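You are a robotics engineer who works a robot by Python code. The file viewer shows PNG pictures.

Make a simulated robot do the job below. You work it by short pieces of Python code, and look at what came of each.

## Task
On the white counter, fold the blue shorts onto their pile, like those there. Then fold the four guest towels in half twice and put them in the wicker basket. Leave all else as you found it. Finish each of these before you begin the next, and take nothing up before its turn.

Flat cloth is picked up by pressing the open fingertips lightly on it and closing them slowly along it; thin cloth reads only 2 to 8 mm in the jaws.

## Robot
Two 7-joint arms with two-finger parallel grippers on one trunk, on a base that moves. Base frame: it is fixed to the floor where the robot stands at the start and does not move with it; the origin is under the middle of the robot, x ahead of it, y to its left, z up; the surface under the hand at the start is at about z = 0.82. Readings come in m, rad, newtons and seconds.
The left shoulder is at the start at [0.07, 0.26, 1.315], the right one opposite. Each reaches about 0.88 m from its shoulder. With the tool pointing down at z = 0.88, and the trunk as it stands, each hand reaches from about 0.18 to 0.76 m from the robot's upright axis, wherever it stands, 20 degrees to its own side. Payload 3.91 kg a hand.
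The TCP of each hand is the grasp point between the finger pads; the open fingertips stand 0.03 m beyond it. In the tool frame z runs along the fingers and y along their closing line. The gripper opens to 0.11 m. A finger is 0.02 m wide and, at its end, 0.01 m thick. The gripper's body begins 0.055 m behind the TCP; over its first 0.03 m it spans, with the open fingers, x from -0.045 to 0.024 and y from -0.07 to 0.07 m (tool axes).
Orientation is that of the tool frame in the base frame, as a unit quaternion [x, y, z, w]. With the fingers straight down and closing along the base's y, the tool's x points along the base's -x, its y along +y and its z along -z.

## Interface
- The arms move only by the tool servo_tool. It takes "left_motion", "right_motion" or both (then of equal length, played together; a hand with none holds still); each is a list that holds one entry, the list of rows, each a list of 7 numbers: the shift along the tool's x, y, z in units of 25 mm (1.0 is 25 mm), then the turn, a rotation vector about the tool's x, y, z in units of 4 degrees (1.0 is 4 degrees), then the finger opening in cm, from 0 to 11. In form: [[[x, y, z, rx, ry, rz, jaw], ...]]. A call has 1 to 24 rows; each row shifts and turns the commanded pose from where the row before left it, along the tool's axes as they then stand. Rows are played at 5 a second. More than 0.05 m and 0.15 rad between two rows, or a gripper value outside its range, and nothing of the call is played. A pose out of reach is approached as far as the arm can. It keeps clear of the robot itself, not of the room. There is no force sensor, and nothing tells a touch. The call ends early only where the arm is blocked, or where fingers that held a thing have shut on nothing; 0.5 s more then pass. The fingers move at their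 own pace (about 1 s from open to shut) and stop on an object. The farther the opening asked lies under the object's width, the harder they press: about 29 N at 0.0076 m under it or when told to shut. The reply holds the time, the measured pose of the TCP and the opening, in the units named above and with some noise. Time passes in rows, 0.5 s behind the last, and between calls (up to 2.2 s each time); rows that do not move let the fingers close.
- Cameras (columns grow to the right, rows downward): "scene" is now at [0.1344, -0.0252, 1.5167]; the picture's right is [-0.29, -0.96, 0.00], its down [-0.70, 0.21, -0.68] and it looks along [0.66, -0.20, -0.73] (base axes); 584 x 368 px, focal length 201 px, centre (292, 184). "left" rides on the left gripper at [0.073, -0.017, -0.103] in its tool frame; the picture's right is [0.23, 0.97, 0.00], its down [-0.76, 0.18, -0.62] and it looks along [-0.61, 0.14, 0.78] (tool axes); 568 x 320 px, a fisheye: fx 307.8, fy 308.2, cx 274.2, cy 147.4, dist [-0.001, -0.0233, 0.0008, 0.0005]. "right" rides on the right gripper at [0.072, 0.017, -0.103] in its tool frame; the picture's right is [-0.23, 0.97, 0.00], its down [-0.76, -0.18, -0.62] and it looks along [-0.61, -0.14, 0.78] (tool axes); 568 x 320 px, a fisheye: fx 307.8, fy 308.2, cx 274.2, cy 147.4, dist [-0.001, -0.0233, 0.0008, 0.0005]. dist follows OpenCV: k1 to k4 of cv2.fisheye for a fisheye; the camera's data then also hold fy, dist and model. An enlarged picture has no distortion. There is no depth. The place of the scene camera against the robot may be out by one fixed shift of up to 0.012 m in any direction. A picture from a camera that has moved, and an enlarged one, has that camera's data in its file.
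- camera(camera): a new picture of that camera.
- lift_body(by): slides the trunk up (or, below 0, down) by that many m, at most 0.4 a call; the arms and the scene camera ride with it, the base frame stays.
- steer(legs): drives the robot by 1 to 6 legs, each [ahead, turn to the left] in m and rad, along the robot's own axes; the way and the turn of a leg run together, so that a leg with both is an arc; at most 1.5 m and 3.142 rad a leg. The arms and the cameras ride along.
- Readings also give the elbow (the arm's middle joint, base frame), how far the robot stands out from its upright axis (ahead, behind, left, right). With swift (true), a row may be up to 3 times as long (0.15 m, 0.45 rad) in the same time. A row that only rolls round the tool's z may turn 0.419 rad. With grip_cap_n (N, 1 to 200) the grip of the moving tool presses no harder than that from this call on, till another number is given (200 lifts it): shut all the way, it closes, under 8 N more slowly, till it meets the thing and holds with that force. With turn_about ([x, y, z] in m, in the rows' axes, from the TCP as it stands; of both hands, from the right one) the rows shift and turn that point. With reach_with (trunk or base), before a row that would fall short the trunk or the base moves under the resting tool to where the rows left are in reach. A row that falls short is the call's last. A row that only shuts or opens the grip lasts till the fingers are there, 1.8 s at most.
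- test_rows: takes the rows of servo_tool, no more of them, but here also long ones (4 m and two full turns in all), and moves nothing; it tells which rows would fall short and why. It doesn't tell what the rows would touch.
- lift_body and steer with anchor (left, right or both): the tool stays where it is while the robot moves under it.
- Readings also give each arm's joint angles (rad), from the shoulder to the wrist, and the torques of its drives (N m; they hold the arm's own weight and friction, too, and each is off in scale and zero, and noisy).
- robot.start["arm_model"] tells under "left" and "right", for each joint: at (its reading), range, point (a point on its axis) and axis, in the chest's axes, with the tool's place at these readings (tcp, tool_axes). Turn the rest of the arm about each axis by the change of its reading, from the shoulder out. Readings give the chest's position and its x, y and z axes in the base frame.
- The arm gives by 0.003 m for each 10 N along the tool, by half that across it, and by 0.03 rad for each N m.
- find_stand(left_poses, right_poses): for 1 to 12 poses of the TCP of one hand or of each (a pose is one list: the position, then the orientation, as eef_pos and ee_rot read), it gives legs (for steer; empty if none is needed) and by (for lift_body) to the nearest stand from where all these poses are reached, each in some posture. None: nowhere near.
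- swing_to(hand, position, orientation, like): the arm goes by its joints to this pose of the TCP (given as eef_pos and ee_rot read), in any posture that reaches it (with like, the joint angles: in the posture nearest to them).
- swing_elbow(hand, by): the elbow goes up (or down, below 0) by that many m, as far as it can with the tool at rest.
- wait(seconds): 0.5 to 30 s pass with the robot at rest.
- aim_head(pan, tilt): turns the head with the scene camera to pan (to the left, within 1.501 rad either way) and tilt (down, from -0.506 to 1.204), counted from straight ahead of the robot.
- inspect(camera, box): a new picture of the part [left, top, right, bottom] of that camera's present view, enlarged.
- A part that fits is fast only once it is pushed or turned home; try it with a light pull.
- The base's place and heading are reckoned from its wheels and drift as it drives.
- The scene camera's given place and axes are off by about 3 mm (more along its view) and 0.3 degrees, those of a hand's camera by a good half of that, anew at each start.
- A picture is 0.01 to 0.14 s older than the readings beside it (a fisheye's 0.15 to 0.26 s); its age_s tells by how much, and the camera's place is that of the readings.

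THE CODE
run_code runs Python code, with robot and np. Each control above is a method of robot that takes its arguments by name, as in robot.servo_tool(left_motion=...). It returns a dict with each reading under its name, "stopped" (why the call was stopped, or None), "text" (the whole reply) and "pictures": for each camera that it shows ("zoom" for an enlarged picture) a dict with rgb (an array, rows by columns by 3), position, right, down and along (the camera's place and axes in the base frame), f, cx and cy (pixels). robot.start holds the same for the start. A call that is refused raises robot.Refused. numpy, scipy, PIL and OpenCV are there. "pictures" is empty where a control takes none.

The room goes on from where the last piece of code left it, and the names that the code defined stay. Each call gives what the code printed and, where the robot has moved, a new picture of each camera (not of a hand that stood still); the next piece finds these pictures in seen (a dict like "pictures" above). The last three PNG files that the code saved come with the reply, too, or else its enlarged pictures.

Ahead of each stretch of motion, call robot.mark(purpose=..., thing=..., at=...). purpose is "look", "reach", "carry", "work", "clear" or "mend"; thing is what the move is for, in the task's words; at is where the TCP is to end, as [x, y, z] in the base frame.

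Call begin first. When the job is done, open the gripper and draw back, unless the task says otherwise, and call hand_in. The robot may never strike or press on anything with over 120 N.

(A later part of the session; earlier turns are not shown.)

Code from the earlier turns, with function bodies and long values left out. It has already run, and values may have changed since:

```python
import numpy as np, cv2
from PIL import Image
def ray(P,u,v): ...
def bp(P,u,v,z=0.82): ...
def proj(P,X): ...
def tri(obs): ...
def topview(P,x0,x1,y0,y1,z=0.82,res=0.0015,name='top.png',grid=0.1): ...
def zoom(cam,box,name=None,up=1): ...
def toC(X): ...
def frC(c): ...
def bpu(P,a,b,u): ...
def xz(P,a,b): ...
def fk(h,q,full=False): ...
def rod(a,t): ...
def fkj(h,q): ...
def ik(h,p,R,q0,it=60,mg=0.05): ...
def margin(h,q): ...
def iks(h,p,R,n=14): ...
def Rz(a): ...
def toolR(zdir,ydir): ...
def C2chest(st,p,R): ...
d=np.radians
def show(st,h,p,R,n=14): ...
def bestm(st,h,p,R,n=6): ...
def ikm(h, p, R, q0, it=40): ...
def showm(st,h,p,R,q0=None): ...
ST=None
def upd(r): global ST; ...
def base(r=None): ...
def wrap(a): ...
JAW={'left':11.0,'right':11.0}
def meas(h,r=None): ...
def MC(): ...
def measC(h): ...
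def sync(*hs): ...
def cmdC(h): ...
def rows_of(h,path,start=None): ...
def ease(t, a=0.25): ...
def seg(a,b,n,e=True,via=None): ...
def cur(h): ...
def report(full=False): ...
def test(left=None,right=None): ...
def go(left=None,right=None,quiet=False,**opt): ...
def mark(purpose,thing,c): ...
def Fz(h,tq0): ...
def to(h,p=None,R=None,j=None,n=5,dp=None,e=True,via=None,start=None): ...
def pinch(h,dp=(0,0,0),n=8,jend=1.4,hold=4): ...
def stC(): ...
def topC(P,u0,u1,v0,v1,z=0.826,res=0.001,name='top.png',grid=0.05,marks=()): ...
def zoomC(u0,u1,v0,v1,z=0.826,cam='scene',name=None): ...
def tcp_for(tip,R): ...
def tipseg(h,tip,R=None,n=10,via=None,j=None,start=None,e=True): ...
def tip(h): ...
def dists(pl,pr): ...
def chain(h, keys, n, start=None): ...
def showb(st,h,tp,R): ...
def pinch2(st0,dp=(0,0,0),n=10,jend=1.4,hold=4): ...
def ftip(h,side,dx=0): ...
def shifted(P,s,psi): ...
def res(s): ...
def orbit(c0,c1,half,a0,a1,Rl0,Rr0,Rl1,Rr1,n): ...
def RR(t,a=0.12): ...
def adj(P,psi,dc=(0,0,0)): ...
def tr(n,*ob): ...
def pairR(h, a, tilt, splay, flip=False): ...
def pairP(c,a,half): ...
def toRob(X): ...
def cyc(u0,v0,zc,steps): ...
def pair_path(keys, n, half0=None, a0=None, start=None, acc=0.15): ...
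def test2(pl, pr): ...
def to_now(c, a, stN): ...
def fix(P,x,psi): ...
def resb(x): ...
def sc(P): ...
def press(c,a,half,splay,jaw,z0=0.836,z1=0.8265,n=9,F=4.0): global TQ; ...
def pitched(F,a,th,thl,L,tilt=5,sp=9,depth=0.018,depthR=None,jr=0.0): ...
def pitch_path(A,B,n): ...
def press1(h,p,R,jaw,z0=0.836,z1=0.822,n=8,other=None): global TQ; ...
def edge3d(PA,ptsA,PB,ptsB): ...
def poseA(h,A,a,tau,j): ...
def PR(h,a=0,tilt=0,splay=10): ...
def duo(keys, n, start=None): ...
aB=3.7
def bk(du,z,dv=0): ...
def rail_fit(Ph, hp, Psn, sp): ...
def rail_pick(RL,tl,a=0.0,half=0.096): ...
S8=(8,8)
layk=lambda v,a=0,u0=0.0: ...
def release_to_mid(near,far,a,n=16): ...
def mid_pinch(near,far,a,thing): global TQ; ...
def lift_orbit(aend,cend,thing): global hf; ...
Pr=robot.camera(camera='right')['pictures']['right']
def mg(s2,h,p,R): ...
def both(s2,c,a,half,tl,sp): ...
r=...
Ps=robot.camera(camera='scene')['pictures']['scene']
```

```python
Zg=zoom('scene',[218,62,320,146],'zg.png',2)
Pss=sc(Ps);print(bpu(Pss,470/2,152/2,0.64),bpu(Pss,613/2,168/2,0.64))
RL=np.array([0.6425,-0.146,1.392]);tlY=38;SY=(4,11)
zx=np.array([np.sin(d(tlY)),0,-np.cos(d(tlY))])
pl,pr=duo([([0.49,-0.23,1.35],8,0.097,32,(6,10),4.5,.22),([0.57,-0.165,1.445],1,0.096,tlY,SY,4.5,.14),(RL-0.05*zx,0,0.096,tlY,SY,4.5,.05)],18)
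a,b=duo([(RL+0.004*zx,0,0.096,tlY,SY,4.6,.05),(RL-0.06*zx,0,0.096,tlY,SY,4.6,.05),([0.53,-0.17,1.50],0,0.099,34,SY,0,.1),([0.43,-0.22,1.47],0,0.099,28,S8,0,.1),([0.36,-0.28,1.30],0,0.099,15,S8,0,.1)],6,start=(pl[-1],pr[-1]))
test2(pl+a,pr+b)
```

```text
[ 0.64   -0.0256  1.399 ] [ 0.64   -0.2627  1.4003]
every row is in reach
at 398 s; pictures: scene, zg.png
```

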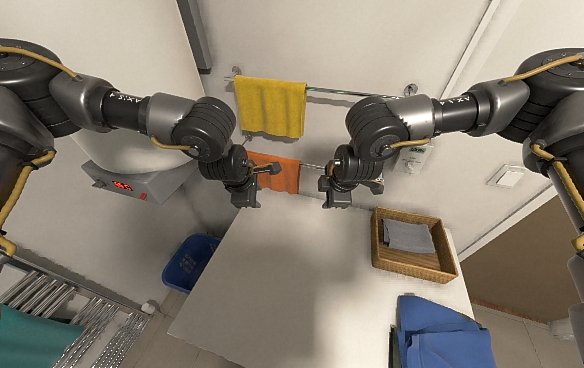

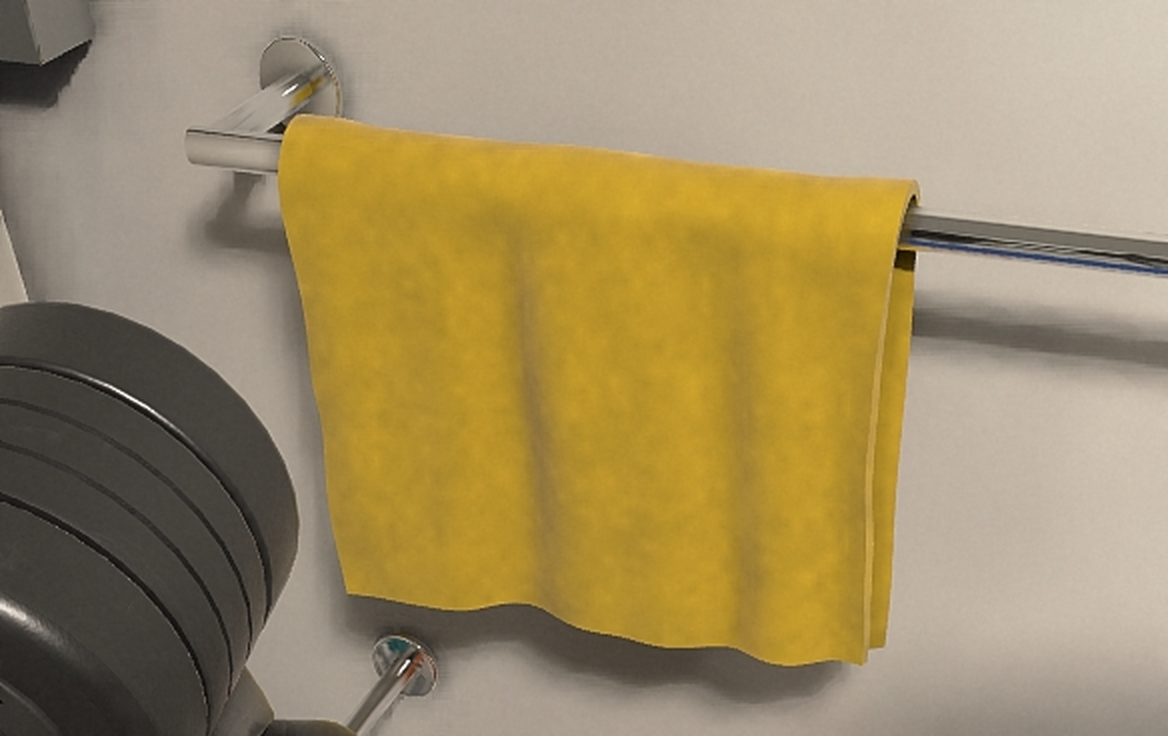

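```python
oc=toC(Pss['position']);print(oc)
for n,(a_,b_) in [('R1',(357,5)),('R2',(385,100)),('R3',(408,185)),('L1',(128,265)),('L2',(150,300))]:
    dd=MC().T@ray(Pss,a_/2,b_/2);print(n,round(np.degrees(np.arctan2(dd[1],dd[0])),1),dd)
for n,(a_,b_) in [('box front right low',(322,408)),('box front right top',(300,352)),('box front left',(163,333)),('switch',(286,392))]:
    print(n,bpu(Pss,a_/2,b_/2,0.27))
s2=stC()
q=np.array(ST['left_joint angles'])
for p_,R_,j in pl[5::4]+a[:1]:
    q,e,pts=ikm('left',*C2chest(s2,p_,R_),q,it=25);print(np.round([Rz(s2[2])@x+[s2[0],s2[1],s2[3]] for x in pts[3:]],3).tolist())
```

```text
[ 0.0261 -0.406   1.6277]
R1 39.9 [ 0.7655  0.6397 -0.0695]
R2 40.0 [ 0.7505  0.6288 -0.2035]
R3 40.3 [ 0.7155  0.6064 -0.3469]
L1 69.4 [ 0.3288  0.8739 -0.3582]
L2 70.1 [ 0.3107  0.8569 -0.4113]
box front right low [0.27   0.083  1.1444]
box front right top [0.27   0.0432 1.2737]
box front left [0.27   0.3149 1.2346]
switch [0.27   0.1387 1.1624]
[[0.147, 0.021, 1.602], [0.283, -0.159, 1.539], [0.318, -0.162, 1.47], [0.344, -0.163, 1.421]]
[[0.132, 0.02, 1.624], [0.316, -0.125, 1.604], [0.364, -0.122, 1.544], [0.394, -0.124, 1.498]]
[[0.141, -0.007, 1.637], [0.361, -0.082, 1.664], [0.42, -0.066, 1.616], [0.453, -0.069, 1.572]]
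[[0.186, -0.051, 1.605], [0.416, -0.065, 1.643], [0.477, -0.035, 1.604], [0.51, -0.038, 1.561]]
[[0.217, -0.079, 1.562], [0.449, -0.07, 1.596], [0.509, -0.035, 1.562], [0.543, -0.038, 1.519]]
at 398 s; pictures: none, as the robot has not moved
```

```python
s2=stC()
def old_ray(a_,b_,so=(-0.112,-0.5566,d(9.86),1.3195)):
    dd=Rz(so[2]-s2[2])@(MC().T@ray(Pss,a_/2,b_/2));o=Rz(so[2]-s2[2])@(oc-[s2[0],s2[1],s2[3]])+[so[0],so[1],so[3]];return o,dd
hs=[]
for px in [(205,40),(230,95),(268,170)]:
    o1,dd=old_ray(*px);hs.append(np.arctan2(dd[1],dd[0]))
print(np.degrees(hs),o1)
h1=np.mean(hs)
# circle tangent to three lines
A=[];bb=[]
for o,hh,sg in ((oc,d(40.05),1),(oc,d(69.7),-1),(o1,h1,1)):
    nn=sg*np.array([-np.sin(hh),np.cos(hh)]);A.append([nn[0],nn[1],-1]);bb.append(nn@o[:2])
sol=np.linalg.solve(A,bb);print('centre,R',sol,'flank v',sol[1]-sol[2])
o2,d2=old_ray(88,367);d1=MC().T@ray(Pss,286/2,392/2)
t=np.linalg.lstsq(np.stack([d1,-d2],1),o2-oc,rcond=None)[0];print('switch',oc+t[0]*d1,o2+t[1]*d2)
SY=(-14,11)
pl,pr=duo([([0.48,-0.235,1.35],8,0.097,32,(-6,10),4.5,.22),([0.57,-0.168,1.445],1,0.096,tlY,SY,4.5,.14),(RL-0.05*zx,0,0.096,tlY,SY,4.5,.05)],18)
a,b=duo([(RL+0.004*zx,0,0.096,tlY,SY,4.6,.05),(RL-0.06*zx,0,0.096,tlY,SY,4.6,.05),([0.53,-0.17,1.50],0,0.099,34,SY,0,.1),([0.43,-0.22,1.47],0,0.099,28,SY,0,.1),([0.36,-0.28,1.30],0,0.099,15,SY,0,.1)],6,start=(pl[-1],pr[-1]))
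test2(pl+a,pr+b)
q=np.array(ST['left_joint angles'])
for p_,R_,j in pl[5::4]+a[:1]:
    q,e,pts=ikm('left',*C2chest(s2,p_,R_),q,it=25);print(np.round(q,2),np.round([Rz(s2[2])@x+[s2[0],s2[1],s2[3]] for x in pts[3:]],3).tolist())
s3=(s2[0],s2[1],s2[2],1.32)
for vv in (-0.28,-0.31):
  for sp in ((-14,11),(-6,11)):
    print(vv,sp,[round(float(both(s3,c,0,0.103,tl,sp)),2) for c,tl in (([0.25,vv,1.025],0),([0.33,vv,0.93],-6),([0.42,vv,0.84],-8),([0.42,vv,0.84],-14))],round(float(both(s3,[0.355,vv,0.826],90,0.073,0,(5,2))),2))
```

```text
[45.7131 46.0378 46.2344] [ 0.0283 -0.5353  1.525 ]
centre,R [0.5443 0.3306 0.2304] flank v 0.10016565361336788
switch [0.2778 0.156  1.1476] [0.2795 0.1557 1.148 ]
every row is in reach
[ 2.19  0.25 -2.06  1.92 -1.05 -0.03 -1.59] [[0.156, -0.018, 1.626], [0.279, -0.198, 1.54], [0.313, -0.191, 1.471], [0.338, -0.186, 1.422]]
[ 2.29  0.2  -2.1   1.64 -1.08  0.1  -1.86] [[0.143, -0.042, 1.658], [0.315, -0.192, 1.604], [0.36, -0.175, 1.544], [0.389, -0.165, 1.497]]
[ 2.28  0.12 -2.14  1.17 -1.1   0.21 -2.26] [[0.158, -0.069, 1.655], [0.372, -0.164, 1.662], [0.424, -0.135, 1.612], [0.456, -0.122, 1.57]]
[ 2.13  0.   -2.2   0.74 -1.06  0.31 -2.52] [[0.2, -0.1, 1.608], [0.428, -0.14, 1.644], [0.48, -0.103, 1.6], [0.513, -0.09, 1.558]]
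[ 2.   -0.11 -2.33  0.48 -0.98  0.43 -2.55] [[0.23, -0.133, 1.558], [0.461, -0.146, 1.596], [0.513, -0.103, 1.558], [0.546, -0.09, 1.516]]
-0.28 (-14, 11) [0.19, 0.29, 0.1, -0.16] 0.21
-0.28 (-6, 11) [0.19, 0.36, 0.21, -0.13] 0.21
-0.31 (-14, 11) [0.11, 0.29, 0.02, -0.19] 0.32
-0.31 (-6, 11) [0.11, 0.36, 0.15, -0.1] 0.32
at 398 s; pictures: scene
```

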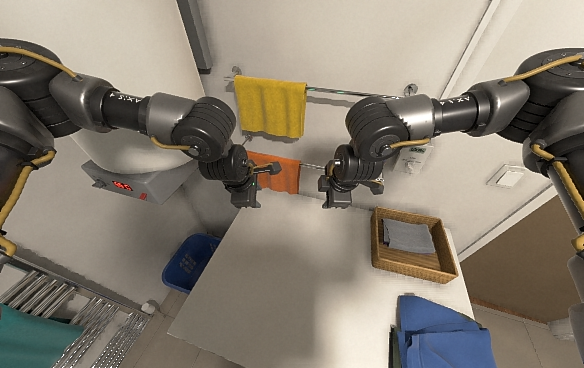

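```python
SY=(-6,11);tlY=37
RL=np.array([0.6425,-0.145,1.392]);zx=np.array([np.sin(d(tlY)),0,-np.cos(d(tlY))])
pl,pr=duo([([0.48,-0.235,1.35],8,0.097,32,(-2,10),4.5,.22),([0.57,-0.166,1.445],1,0.096,tlY,SY,4.5,.14),(RL-0.05*zx,0,0.096,tlY,SY,4.5,.05)],18)
a,b=duo([(RL+0.008*zx,0,0.096,tlY,SY,4.6,.05)],2,start=(pl[-1],pr[-1]))
if test2(pl+a,pr+b):
    go(pl,pr)
    Z7=zoom('left',[150,0,400,190],'z7.png',2);Z8=zoom('right',[150,0,400,190],'z8.png',2)
    Zg=zoom('scene',[218,56,320,146],'zg.png',2)
```

```text
every row is in reach
left C [ 0.5928 -0.053   1.4575] err mm [-1.6 -0.8  1.7] rot 0.3 open 0.0454 q [ 2.11  0.04 -2.14  0.66 -1.05  0.42 -2.62] el [ 0.2  -0.09  1.6 ]
right C [ 0.5931 -0.2471  1.4573] err mm [-1.6 -0.4  1.8] rot 0.3 open 0.0433 q [ 2.17 -0.16 -2.05  0.8  -1.17  0.26  1.28] el [ 0.31 -0.49  1.62]
t 402.3 chest z 1.4222 stopped None
at 402 s; pictures: scene, right, left, z7.png, z8.png, zg.png
```

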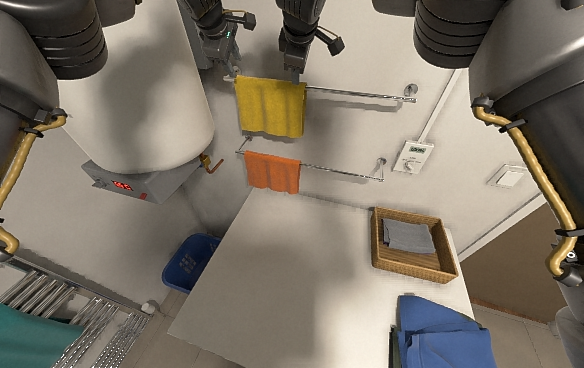

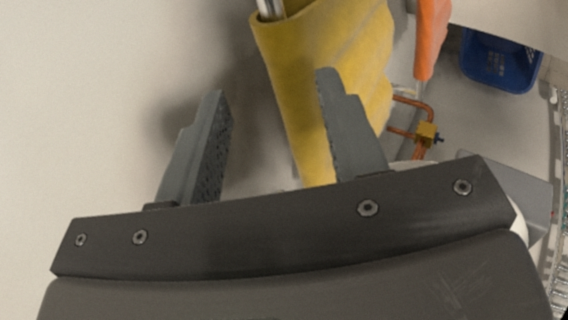

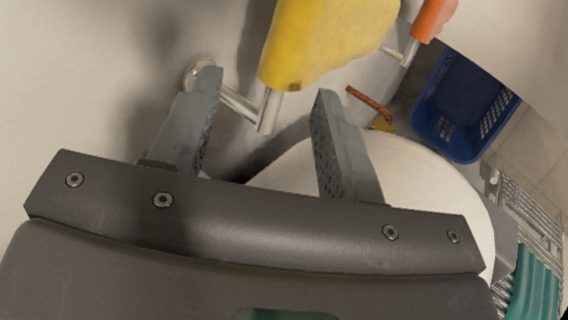

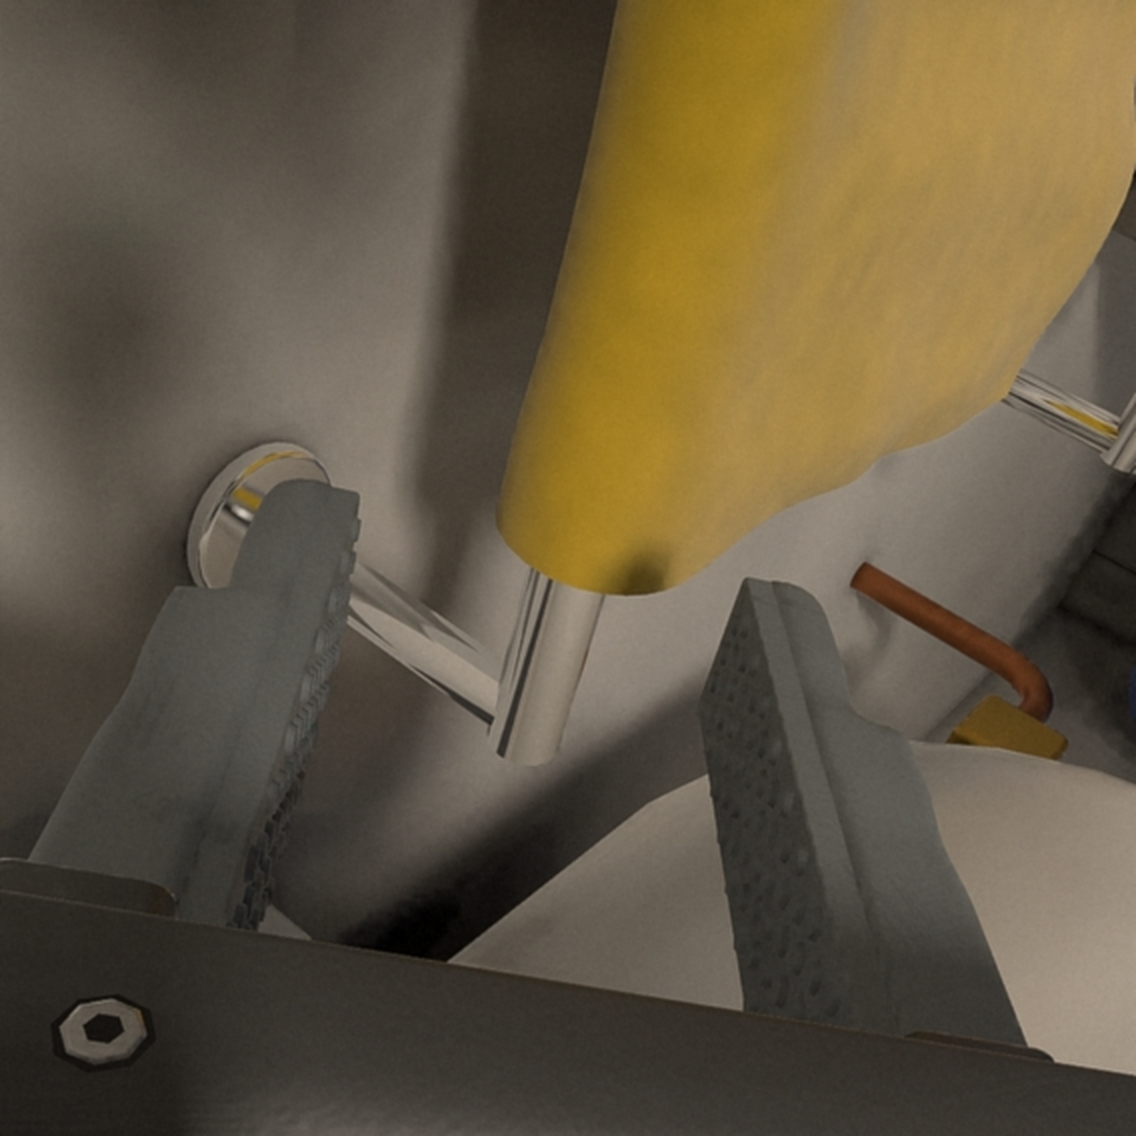

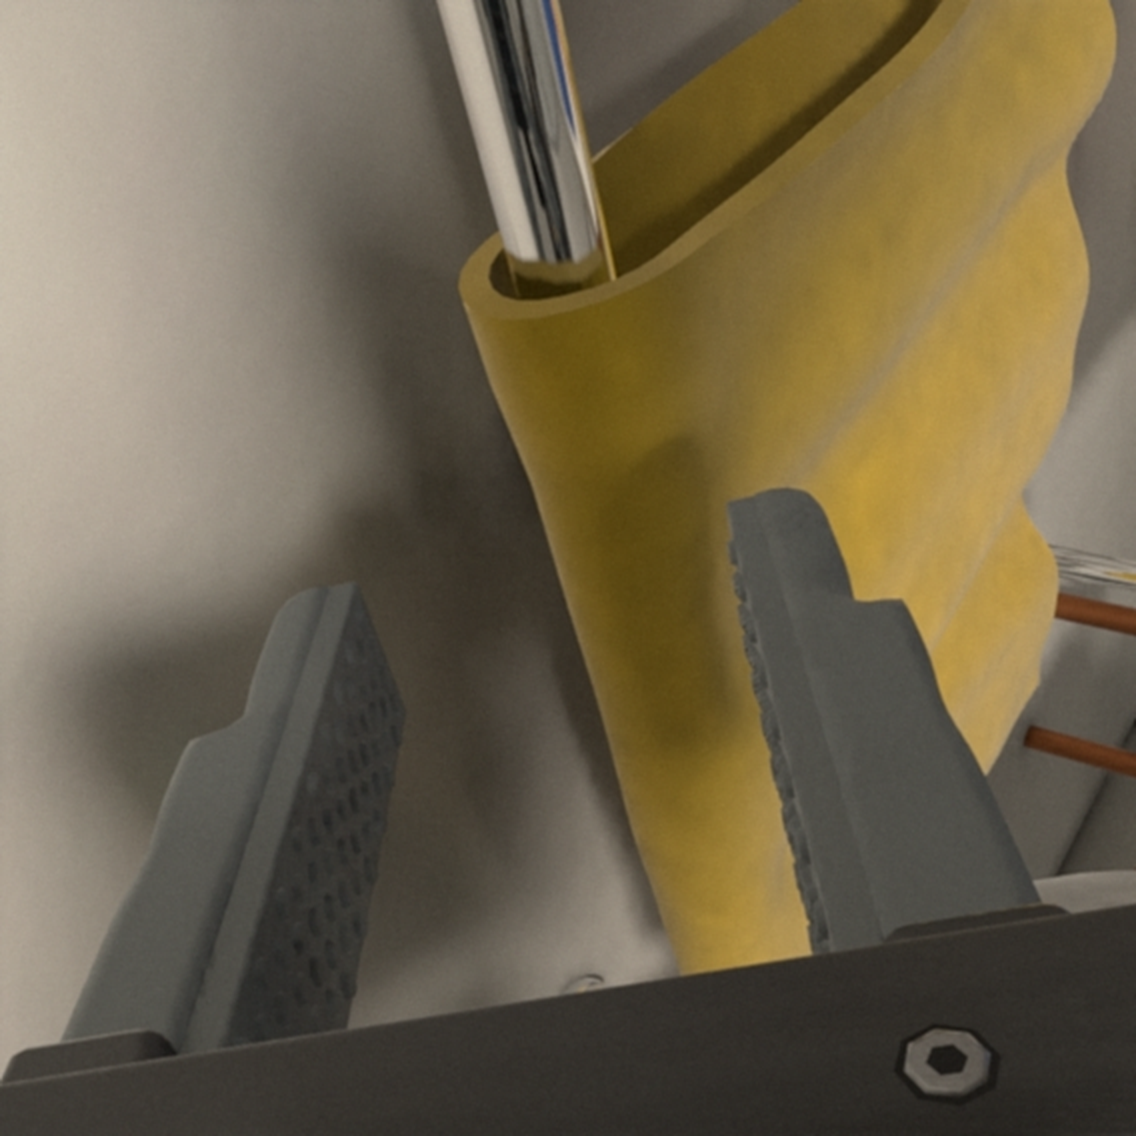

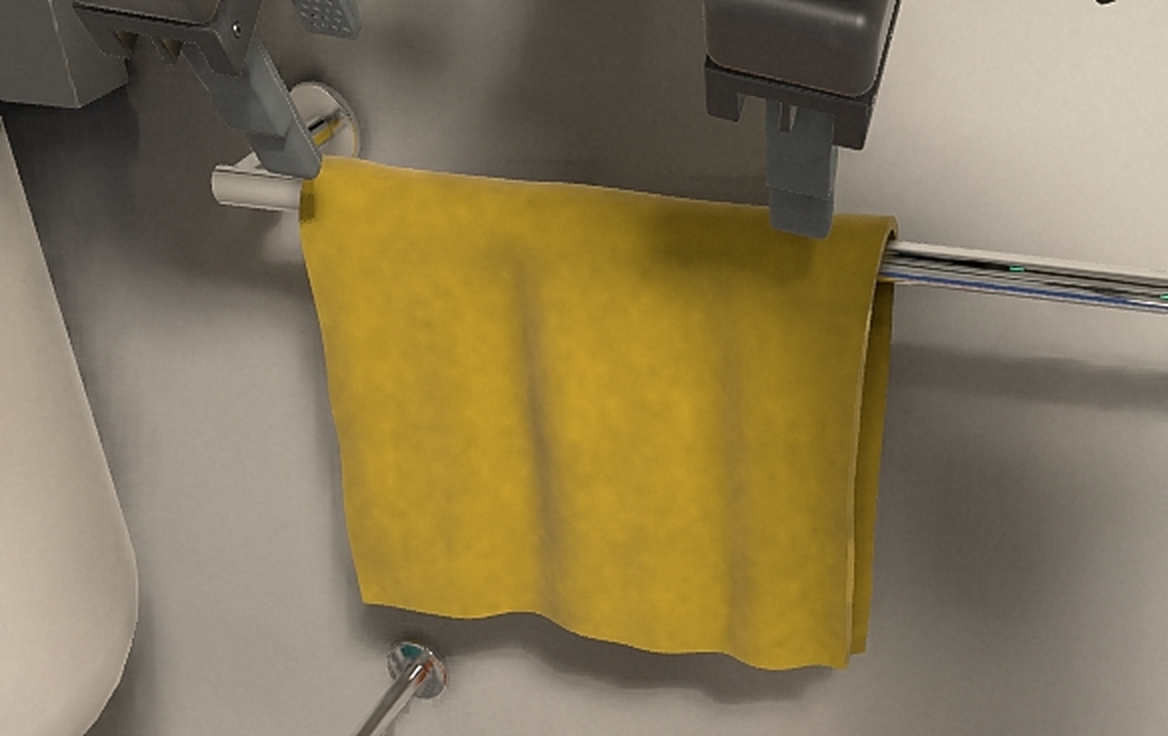

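```python
Zgs=sc(Zg)
print('rail L',rail_fit(Z7,[(565,590),(526,745)],Zgs,(260,190)),'rail R',rail_fit(Z8,[(497,0),(555,245)],Zgs,(930,267)))
print(toC(bp(Z7,565/2,590/2,1.392)),toC(bp(Z8,555/2,245/2,1.392)))
print('ends',toC(bp(Z7,545/2,578/2,1.404)),toC(bp(Z8,500/2,318/2,1.404)),bpu(Zgs,301/2,205/2,0.628),bpu(Zgs,880/2,262/2,0.628))
tr('front corner R',(Zgs,848,666),(Zgs,848,667)) if False else None
print('bottom',bpu(Zgs,848/2,666/2,0.625),bpu(Zgs,862/2,652/2,0.65))
```

```text
rail L [ 0.6364 -0.0043  1.3886] rail R [ 0.6359 -0.2791  1.3905]
[ 0.6349 -0.0225  1.392 ] [ 0.6346 -0.2656  1.392 ]
ends [ 0.6321 -0.0314  1.404 ] [ 0.6365 -0.2618  1.404 ] [ 0.628  -0.0269  1.3881] [ 0.628  -0.2621  1.3932]
bottom [ 0.625  -0.2572  1.2233] [ 0.65   -0.2572  1.215 ]
at 402 s; pictures: none, as the robot has not moved
```

```python
def rail_pick(RL,tl,sp,a=0.0,half=0.096):
    zx=Rz(d(a))@np.array([np.sin(d(tl)),0,-np.cos(d(tl))])
    pl,pr=duo([(RL+0.004*zx,a,half,tl,sp,4.4,.05)],5)
    go(pl,pr,quiet=True)
    c=[cur('left'),cur('right')]
    go([(c[0][0],c[0][1],0.0)]*2,[(c[1][0],c[1][1],0.0)]*2,quiet=True,grip_cap_n=7);print('on rail',ST['left_opening'],ST['right_opening'])
    go(to('left',dp=-0.026*zx,n=12),to('right',dp=-0.026*zx,n=12),quiet=True);print('off rail',ST['left_opening'],ST['right_opening'],ST['stopped'])
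    c=[cur('left'),cur('right')];go([c[0]]*2,[c[1]]*2,grip_cap_n=200)
RL=np.array([0.6375,-0.145,1.3885])
mark('reach','yellow guest towel',RL-0.026*zx)
rail_pick(RL,tlY,SY)
Z7=zoom('left',[150,0,400,190],'z7.png',2);Z8=zoom('right',[150,0,400,190],'z8.png',2)
```

```text
on rail 0.0201 0.0199
off rail 0.0074 0.0146 None
left C [ 0.6048 -0.0526  1.4323] err mm [-1.5 -0.4  2.4] rot 0.1 open 0.0074 q [ 2.06  0.03 -2.16  0.63 -1.    0.42 -2.62] el [ 0.21 -0.09  1.58]
right C [ 0.6052 -0.2464  1.4317] err mm [-1.4  0.3  2.1] rot 0.2 open 0.0067 q [ 2.12 -0.16 -2.04  0.79 -1.15  0.22  1.26] el [ 0.32 -0.49  1.6 ]
t 411.0 chest z 1.4223 stopped None
at 412 s; pictures: scene, right, left, z7.png, z8.png
```

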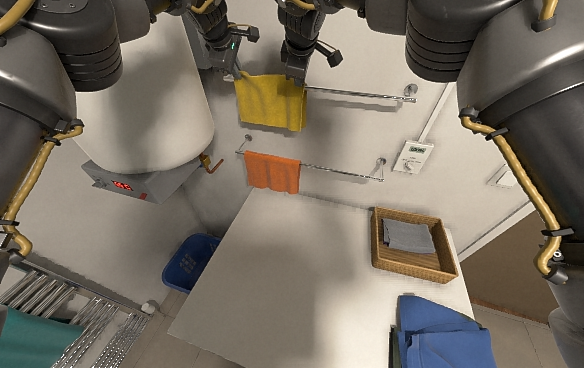

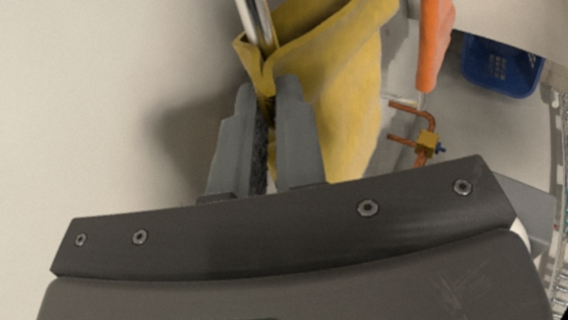

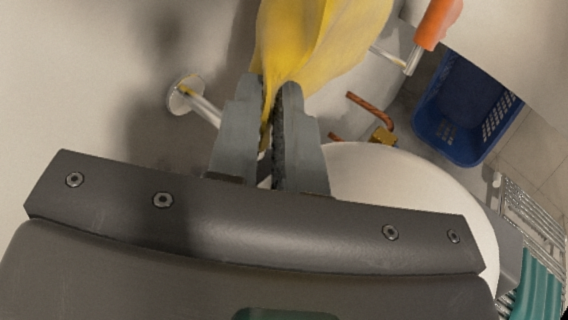

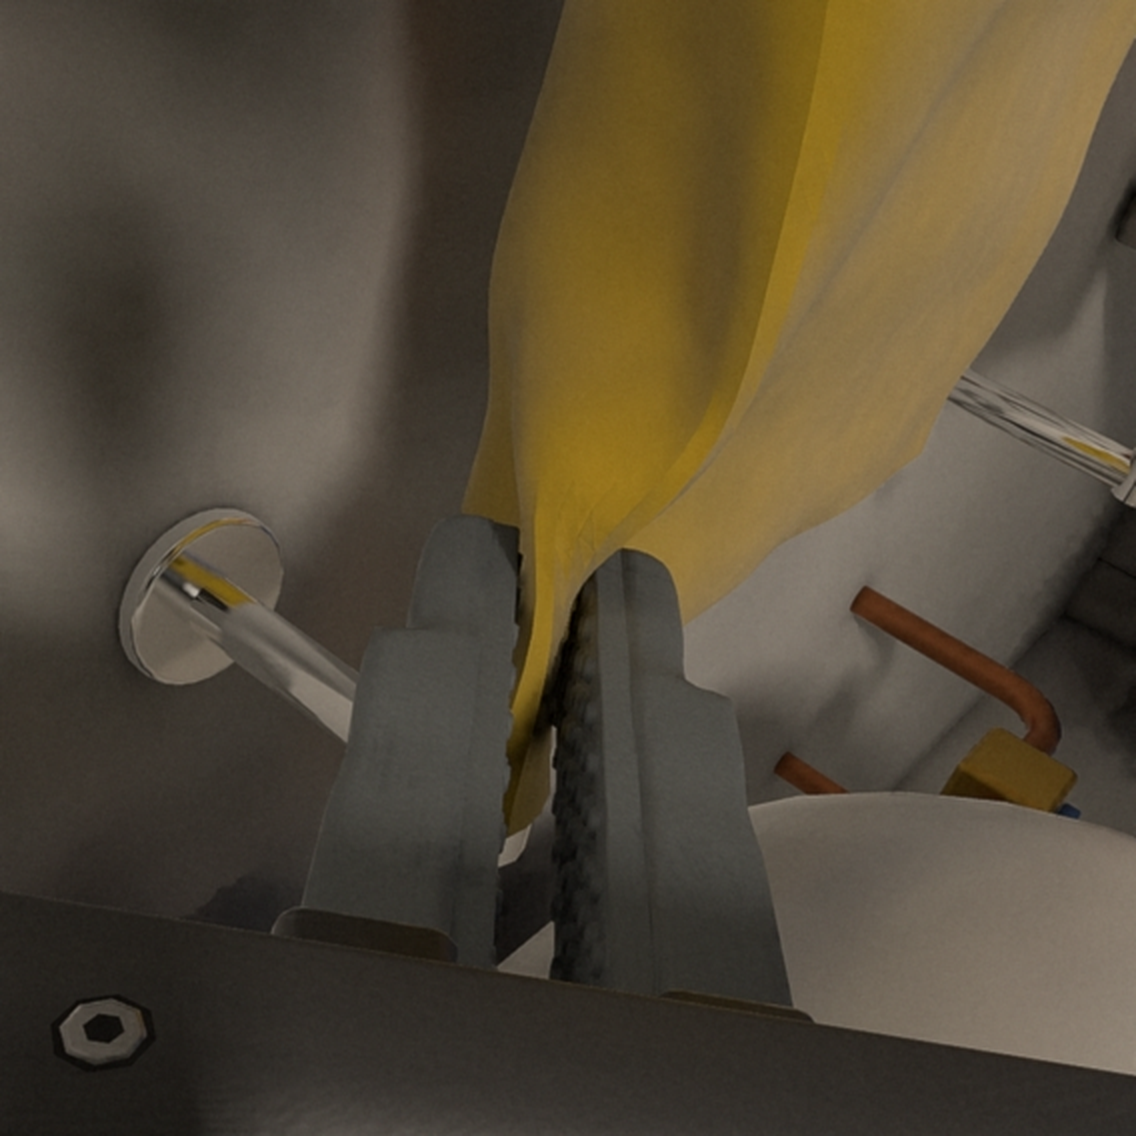

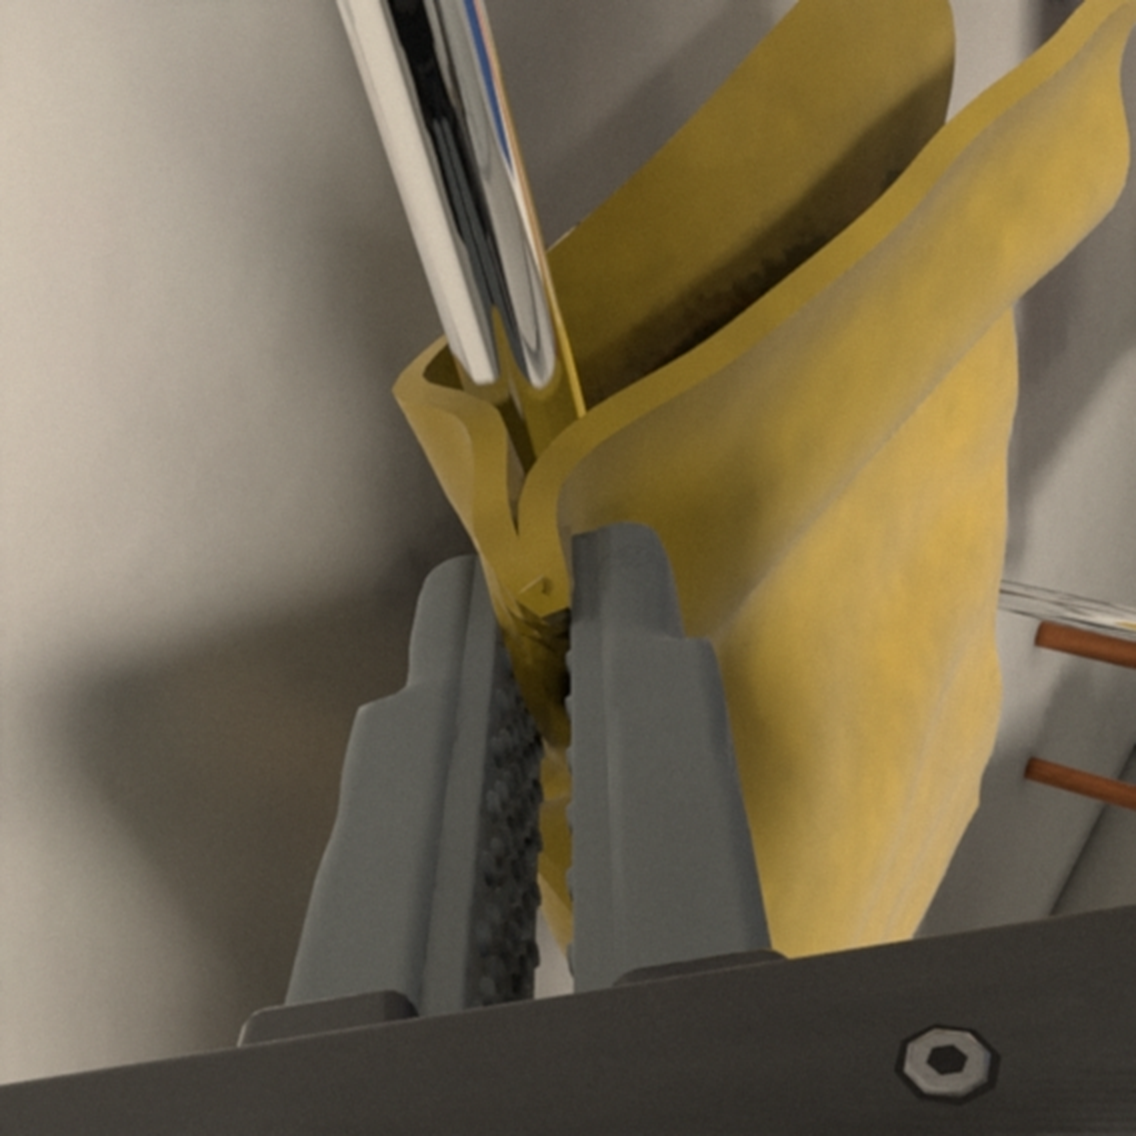

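```python
def Tg(c):
    s=stC();p=Rz(s[2]-d(9.2))@np.array([c[0]+0.112,c[1]+0.558,0]);return [p[0]+s[0],p[1]+s[1],c[2]]
aG=np.degrees(stC()[2])-9.2;SH=(0,10);hg=0.1035
hang=Tg([0.24,-0.44,1.127]);print(aG,hang)
mark('carry','yellow guest towel',[hang[0],hang[1],1.055])
pl,pr=duo([([0.585,-0.147,1.455],0,0.098,37,SY,0,.065),([0.51,-0.155,1.485],0,0.099,34,SY,0,.085),([0.42,-0.178,1.455],2,0.1,27,SY,0,.10),([0.31,-0.23,1.30],6,0.102,13,(-2,10),0,.18),(hang,aG,hg,0,SH,0,.19)],28)
if test2(pl,pr):
    go(pl,pr)
    r=upd(robot.lift_body(by=float(1.32-stC()[3])));sync();JAW['left']=JAW['right']=0.0;report()
    Z4=zoomC(0.12,0.38,-0.45,-0.10,z=0.92,name='z4.png');Z8=zoom('right',[150,0,400,190],'z8.png',2)
```

```text
8.38154773554087 [np.float64(0.2202931410334772), np.float64(-0.27805614995158756), 1.127]
every row is in reach
left C [ 0.2052 -0.1757  1.1579] err mm [-0.  -0.1  0.9] rot 0.4 open 0.007 q [ 1.93  0.36 -2.08  2.33 -1.07 -0.   -1.41] el [0.17 0.03 1.54]
right C [ 0.2356 -0.3856  1.1578] err mm [-0.6 -0.   1.3] rot 0.2 open 0.0057 q [ 1.87  0.13 -1.95  2.33 -1.   -0.12  2.29] el [ 0.39 -0.58  1.52]
t 419.7 chest z 1.422 stopped None
left C [ 0.2049 -0.1761  1.0563] err mm [0. 0. 0.] rot 0.0 open 0.007 q [ 1.94  0.35 -2.08  2.33 -1.06 -0.   -1.41] el [0.18 0.03 1.44]
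right C [ 0.2344 -0.3858  1.0565] err mm [0. 0. 0.] rot 0.0 open 0.0057 q [ 1.87  0.13 -1.95  2.33 -1.   -0.12  2.29] el [ 0.39 -0.58  1.42]
t 421.7 chest z 1.3203 stopped None
at 422 s; pictures: scene, right, left, z4.png, z8.png
```

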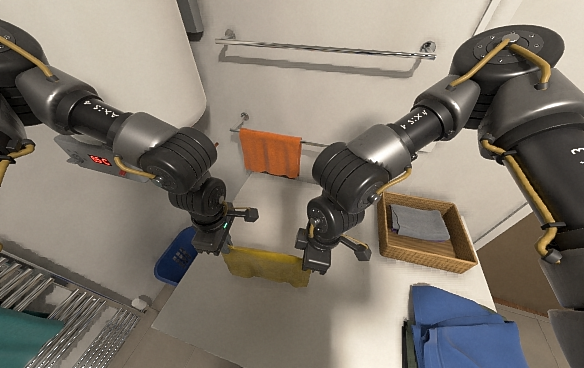

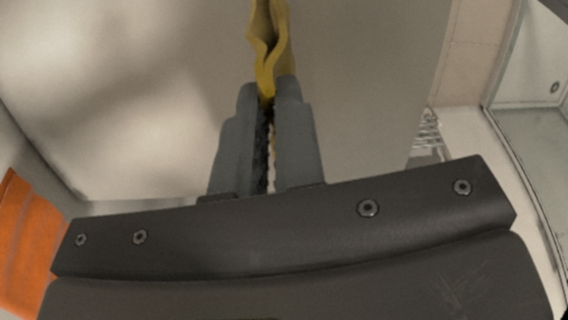

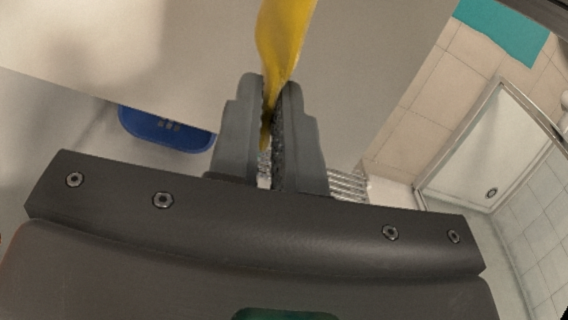

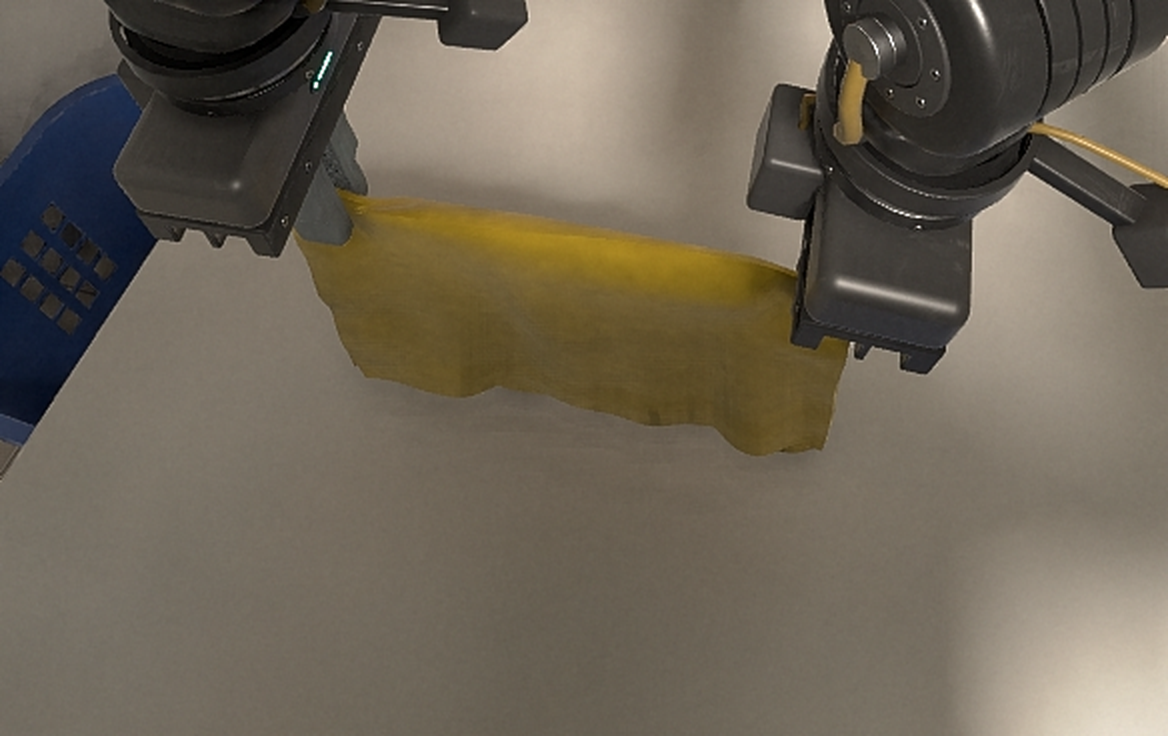

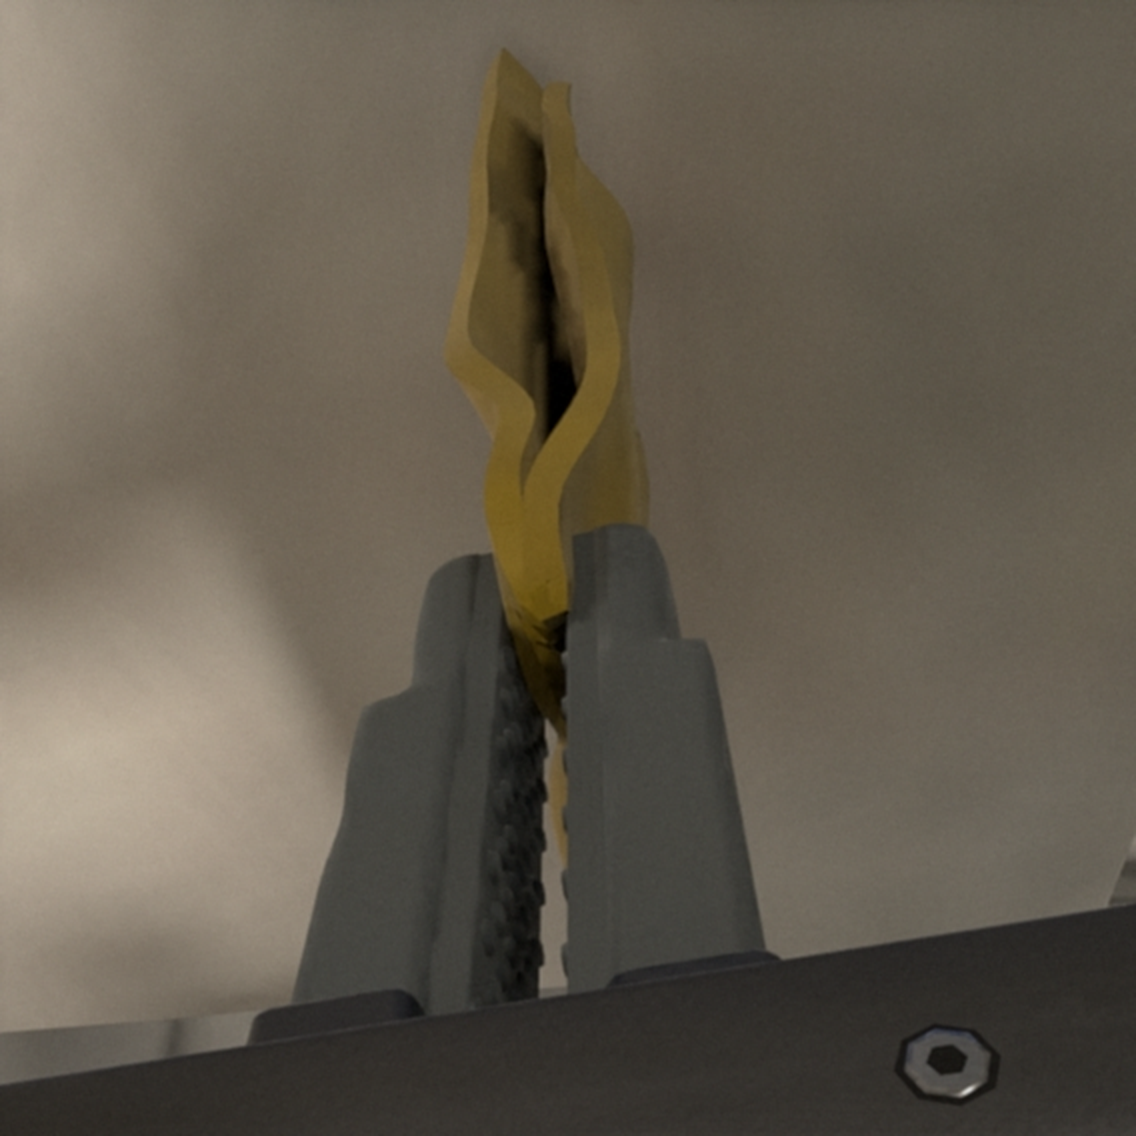

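```python
def layT(sp,tl=-14,dz=0.0):
    K=[([0.255,-0.44,0.994+dz],0.12,.04),([0.303,-0.44,0.955+dz],0.4,.06),([0.363,-0.44,0.90],0.7,.08),([0.408,-0.44,0.857],0.95,.062),([0.423,-0.44,0.839],1.0,.028)]
    return [(Tg(c),aG,hg,tl*f,sp,0,w) for c,f,w in K]
a,b=duo(layT(SH,-13,0.002),17)
mark('work','yellow guest towel',Tg([0.43,-0.44,0.868]))
if test2(a,b):
    go(a,b)
    Z4=zoomC(0.17,0.47,-0.43,-0.09,z=0.83,name='z4.png')
    topC(sc(Z4),0.13,0.50,-0.45,-0.08,z=0.826,res=0.0005,name='top.png');
```

```text
every row is in reach
left C [ 0.391  -0.1488  0.867 ] err mm [-1.3 -0.5 -1.2] rot 0.3 open 0.007 q [ 1.42 -0.03 -2.24  0.84 -1.12  0.47 -2.35] el [ 0.24 -0.1   1.24]
right C [ 0.4237 -0.3589  0.867 ] err mm [ 0.7 -0.6 -0.8] rot 0.4 open 0.0059 q [ 1.46  0.11 -2.19  1.2  -0.82  0.36  1.37] el [ 0.4  -0.58  1.26]
t 426.1 chest z 1.3198 stopped None
at 426 s; pictures: scene, right, left, z4.png, top.png
```

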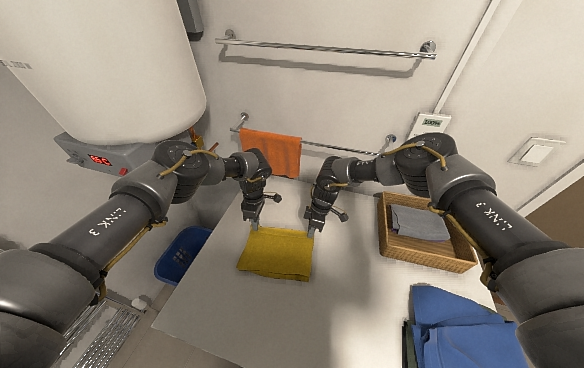

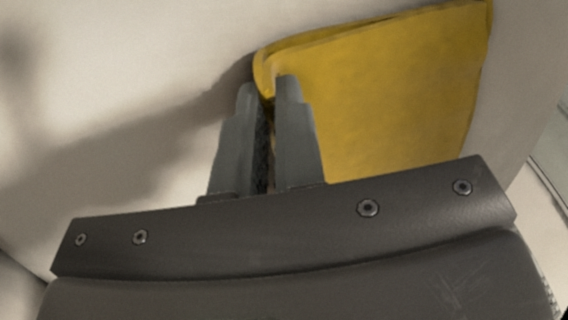

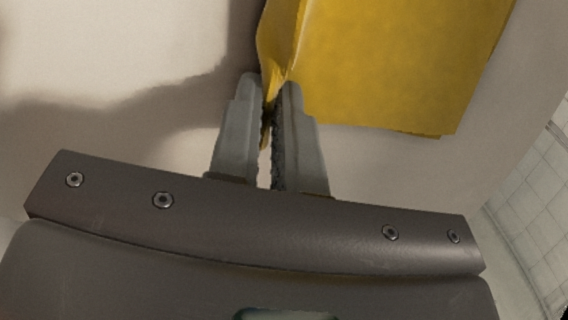

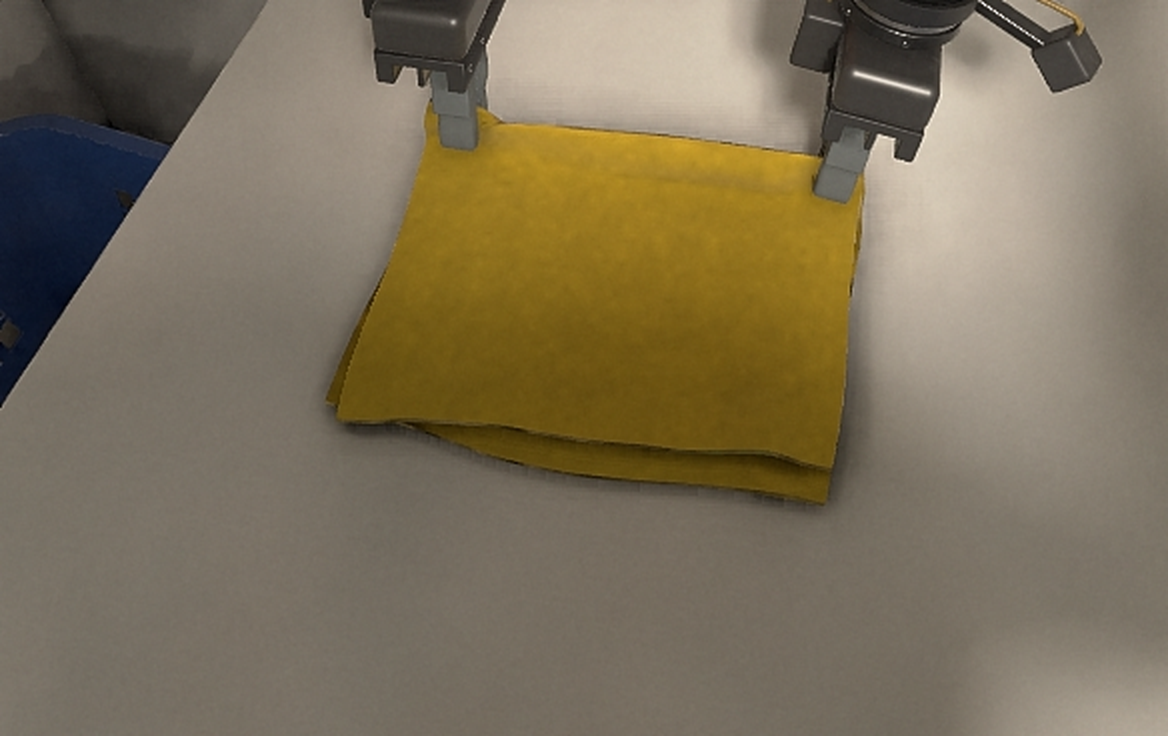

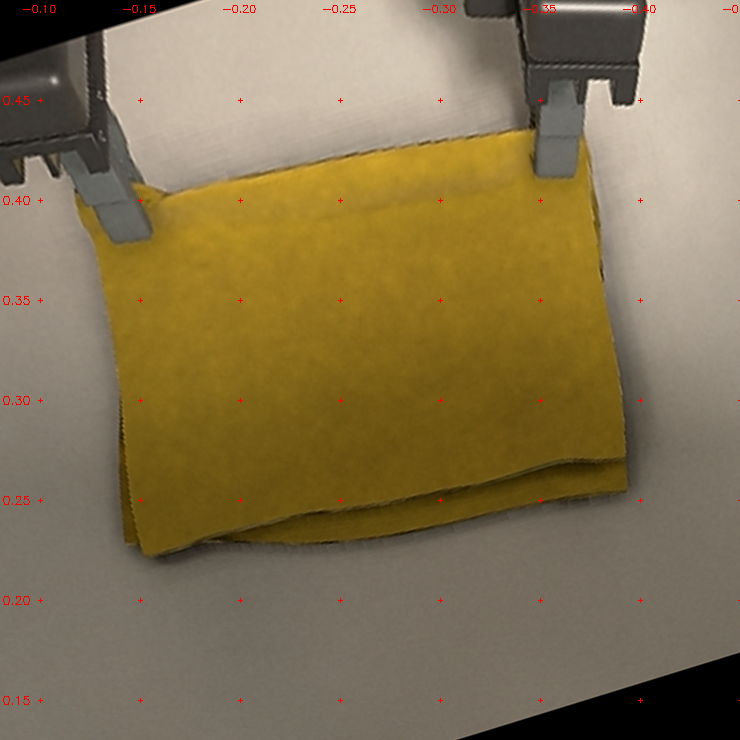

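```python
def release_to_mid(near,far,a,a0,n=16):
    out=[];f=np.array([np.cos(d(a0)),np.sin(d(a0)),0])
    for h in ('left','right'):
        c=cur(h);z=c[1][:,2];b=c[0]
        L=[(b+0.002*f,c[1],2.6),(b+0.005*f+[0,0,0.001],c[1],2.6),(b+0.008*f-0.008*z,c[1],2.8),(b+0.010*f-0.025*z,c[1],3.0)]
        t0=L[-1][0]+0.03*z;am=(a+a0)/2
        if h=='left':
            e=np.array([near[0],near[1],0.885]);mid=0.5*(t0+e)+[-0.02,0.022,0];mid[2]=0.905
            L+=chain(h,[(mid,PR(h,am,-5,3),4.0),(e,PR(h,a,0,5),5.0)],n,start=L[-1])
        else:
            e=np.array([far[0],far[1],0.885]);mid=0.5*(t0+e)+[0.007,-0.014,0];mid[2]=0.905
            L+=chain(h,[(mid,PR(h,am,-5,5),4.0),(e,PR(h,a,0,2),5.0)],n,start=L[-1])
        out.append(L)
    return out
def look_mid(u0,u1,v0,v1):
    global Z4,Z7,Pr
    Z4=zoomC(u0,u1,v0,v1,z=0.83);topC(sc(Z4),u0-0.03,u1+0.03,v0-0.02,v1+0.02,z=0.826,res=0.0005,name='top.png')
    Z7=zoom('left',[60,0,470,170]);topC(Z7,u0+0.02,u0+0.15,v0,v1,z=0.8265,res=0.0003,name='tl.png',grid=0.02)
    Pr=robot.camera(camera='right')['pictures']['right'];topC(Pr,u0+0.03,u1,v0,v1,z=0.83,res=0.0004,name='tr.png',grid=0.05)
mark('clear','yellow guest towel',[0.335,-0.259,0.915])
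a,b=release_to_mid([0.262,-0.268],[0.409,-0.25],97,aG)
print(np.round([np.linalg.norm(x[0]-y[0]) for x,y in zip(a,b)],3))
if test2(a,b):
    go(a,b);look_mid(0.17,0.47,-0.43,-0.09)
```

```text
[0.212 0.212 0.214 0.217 0.216 0.213 0.209 0.204 0.198 0.192 0.186 0.18  0.174 0.167 0.16  0.154 0.151 0.15  0.151 0.152]
every row is in reach
left C [ 0.2588 -0.2685  0.9144] err mm [-0.6 -0.2 -0.5] rot 0.2 open 0.05 q [ 1.47  0.1  -1.99  1.92 -1.2  -0.32  0.04] el [ 0.23 -0.06  1.27]
right C [ 0.4113 -0.2509  0.9138] err mm [ 1.2 -1.  -1.2] rot 0.3 open 0.0503 q [ 1.52 -0.25 -2.19  0.96 -1.04  0.33 -0.08] el [ 0.34 -0.45  1.28]
t 430.8 chest z 1.3197 stopped None
at 431 s; pictures: scene, right, left, top.png, tl.png, tr.png
```

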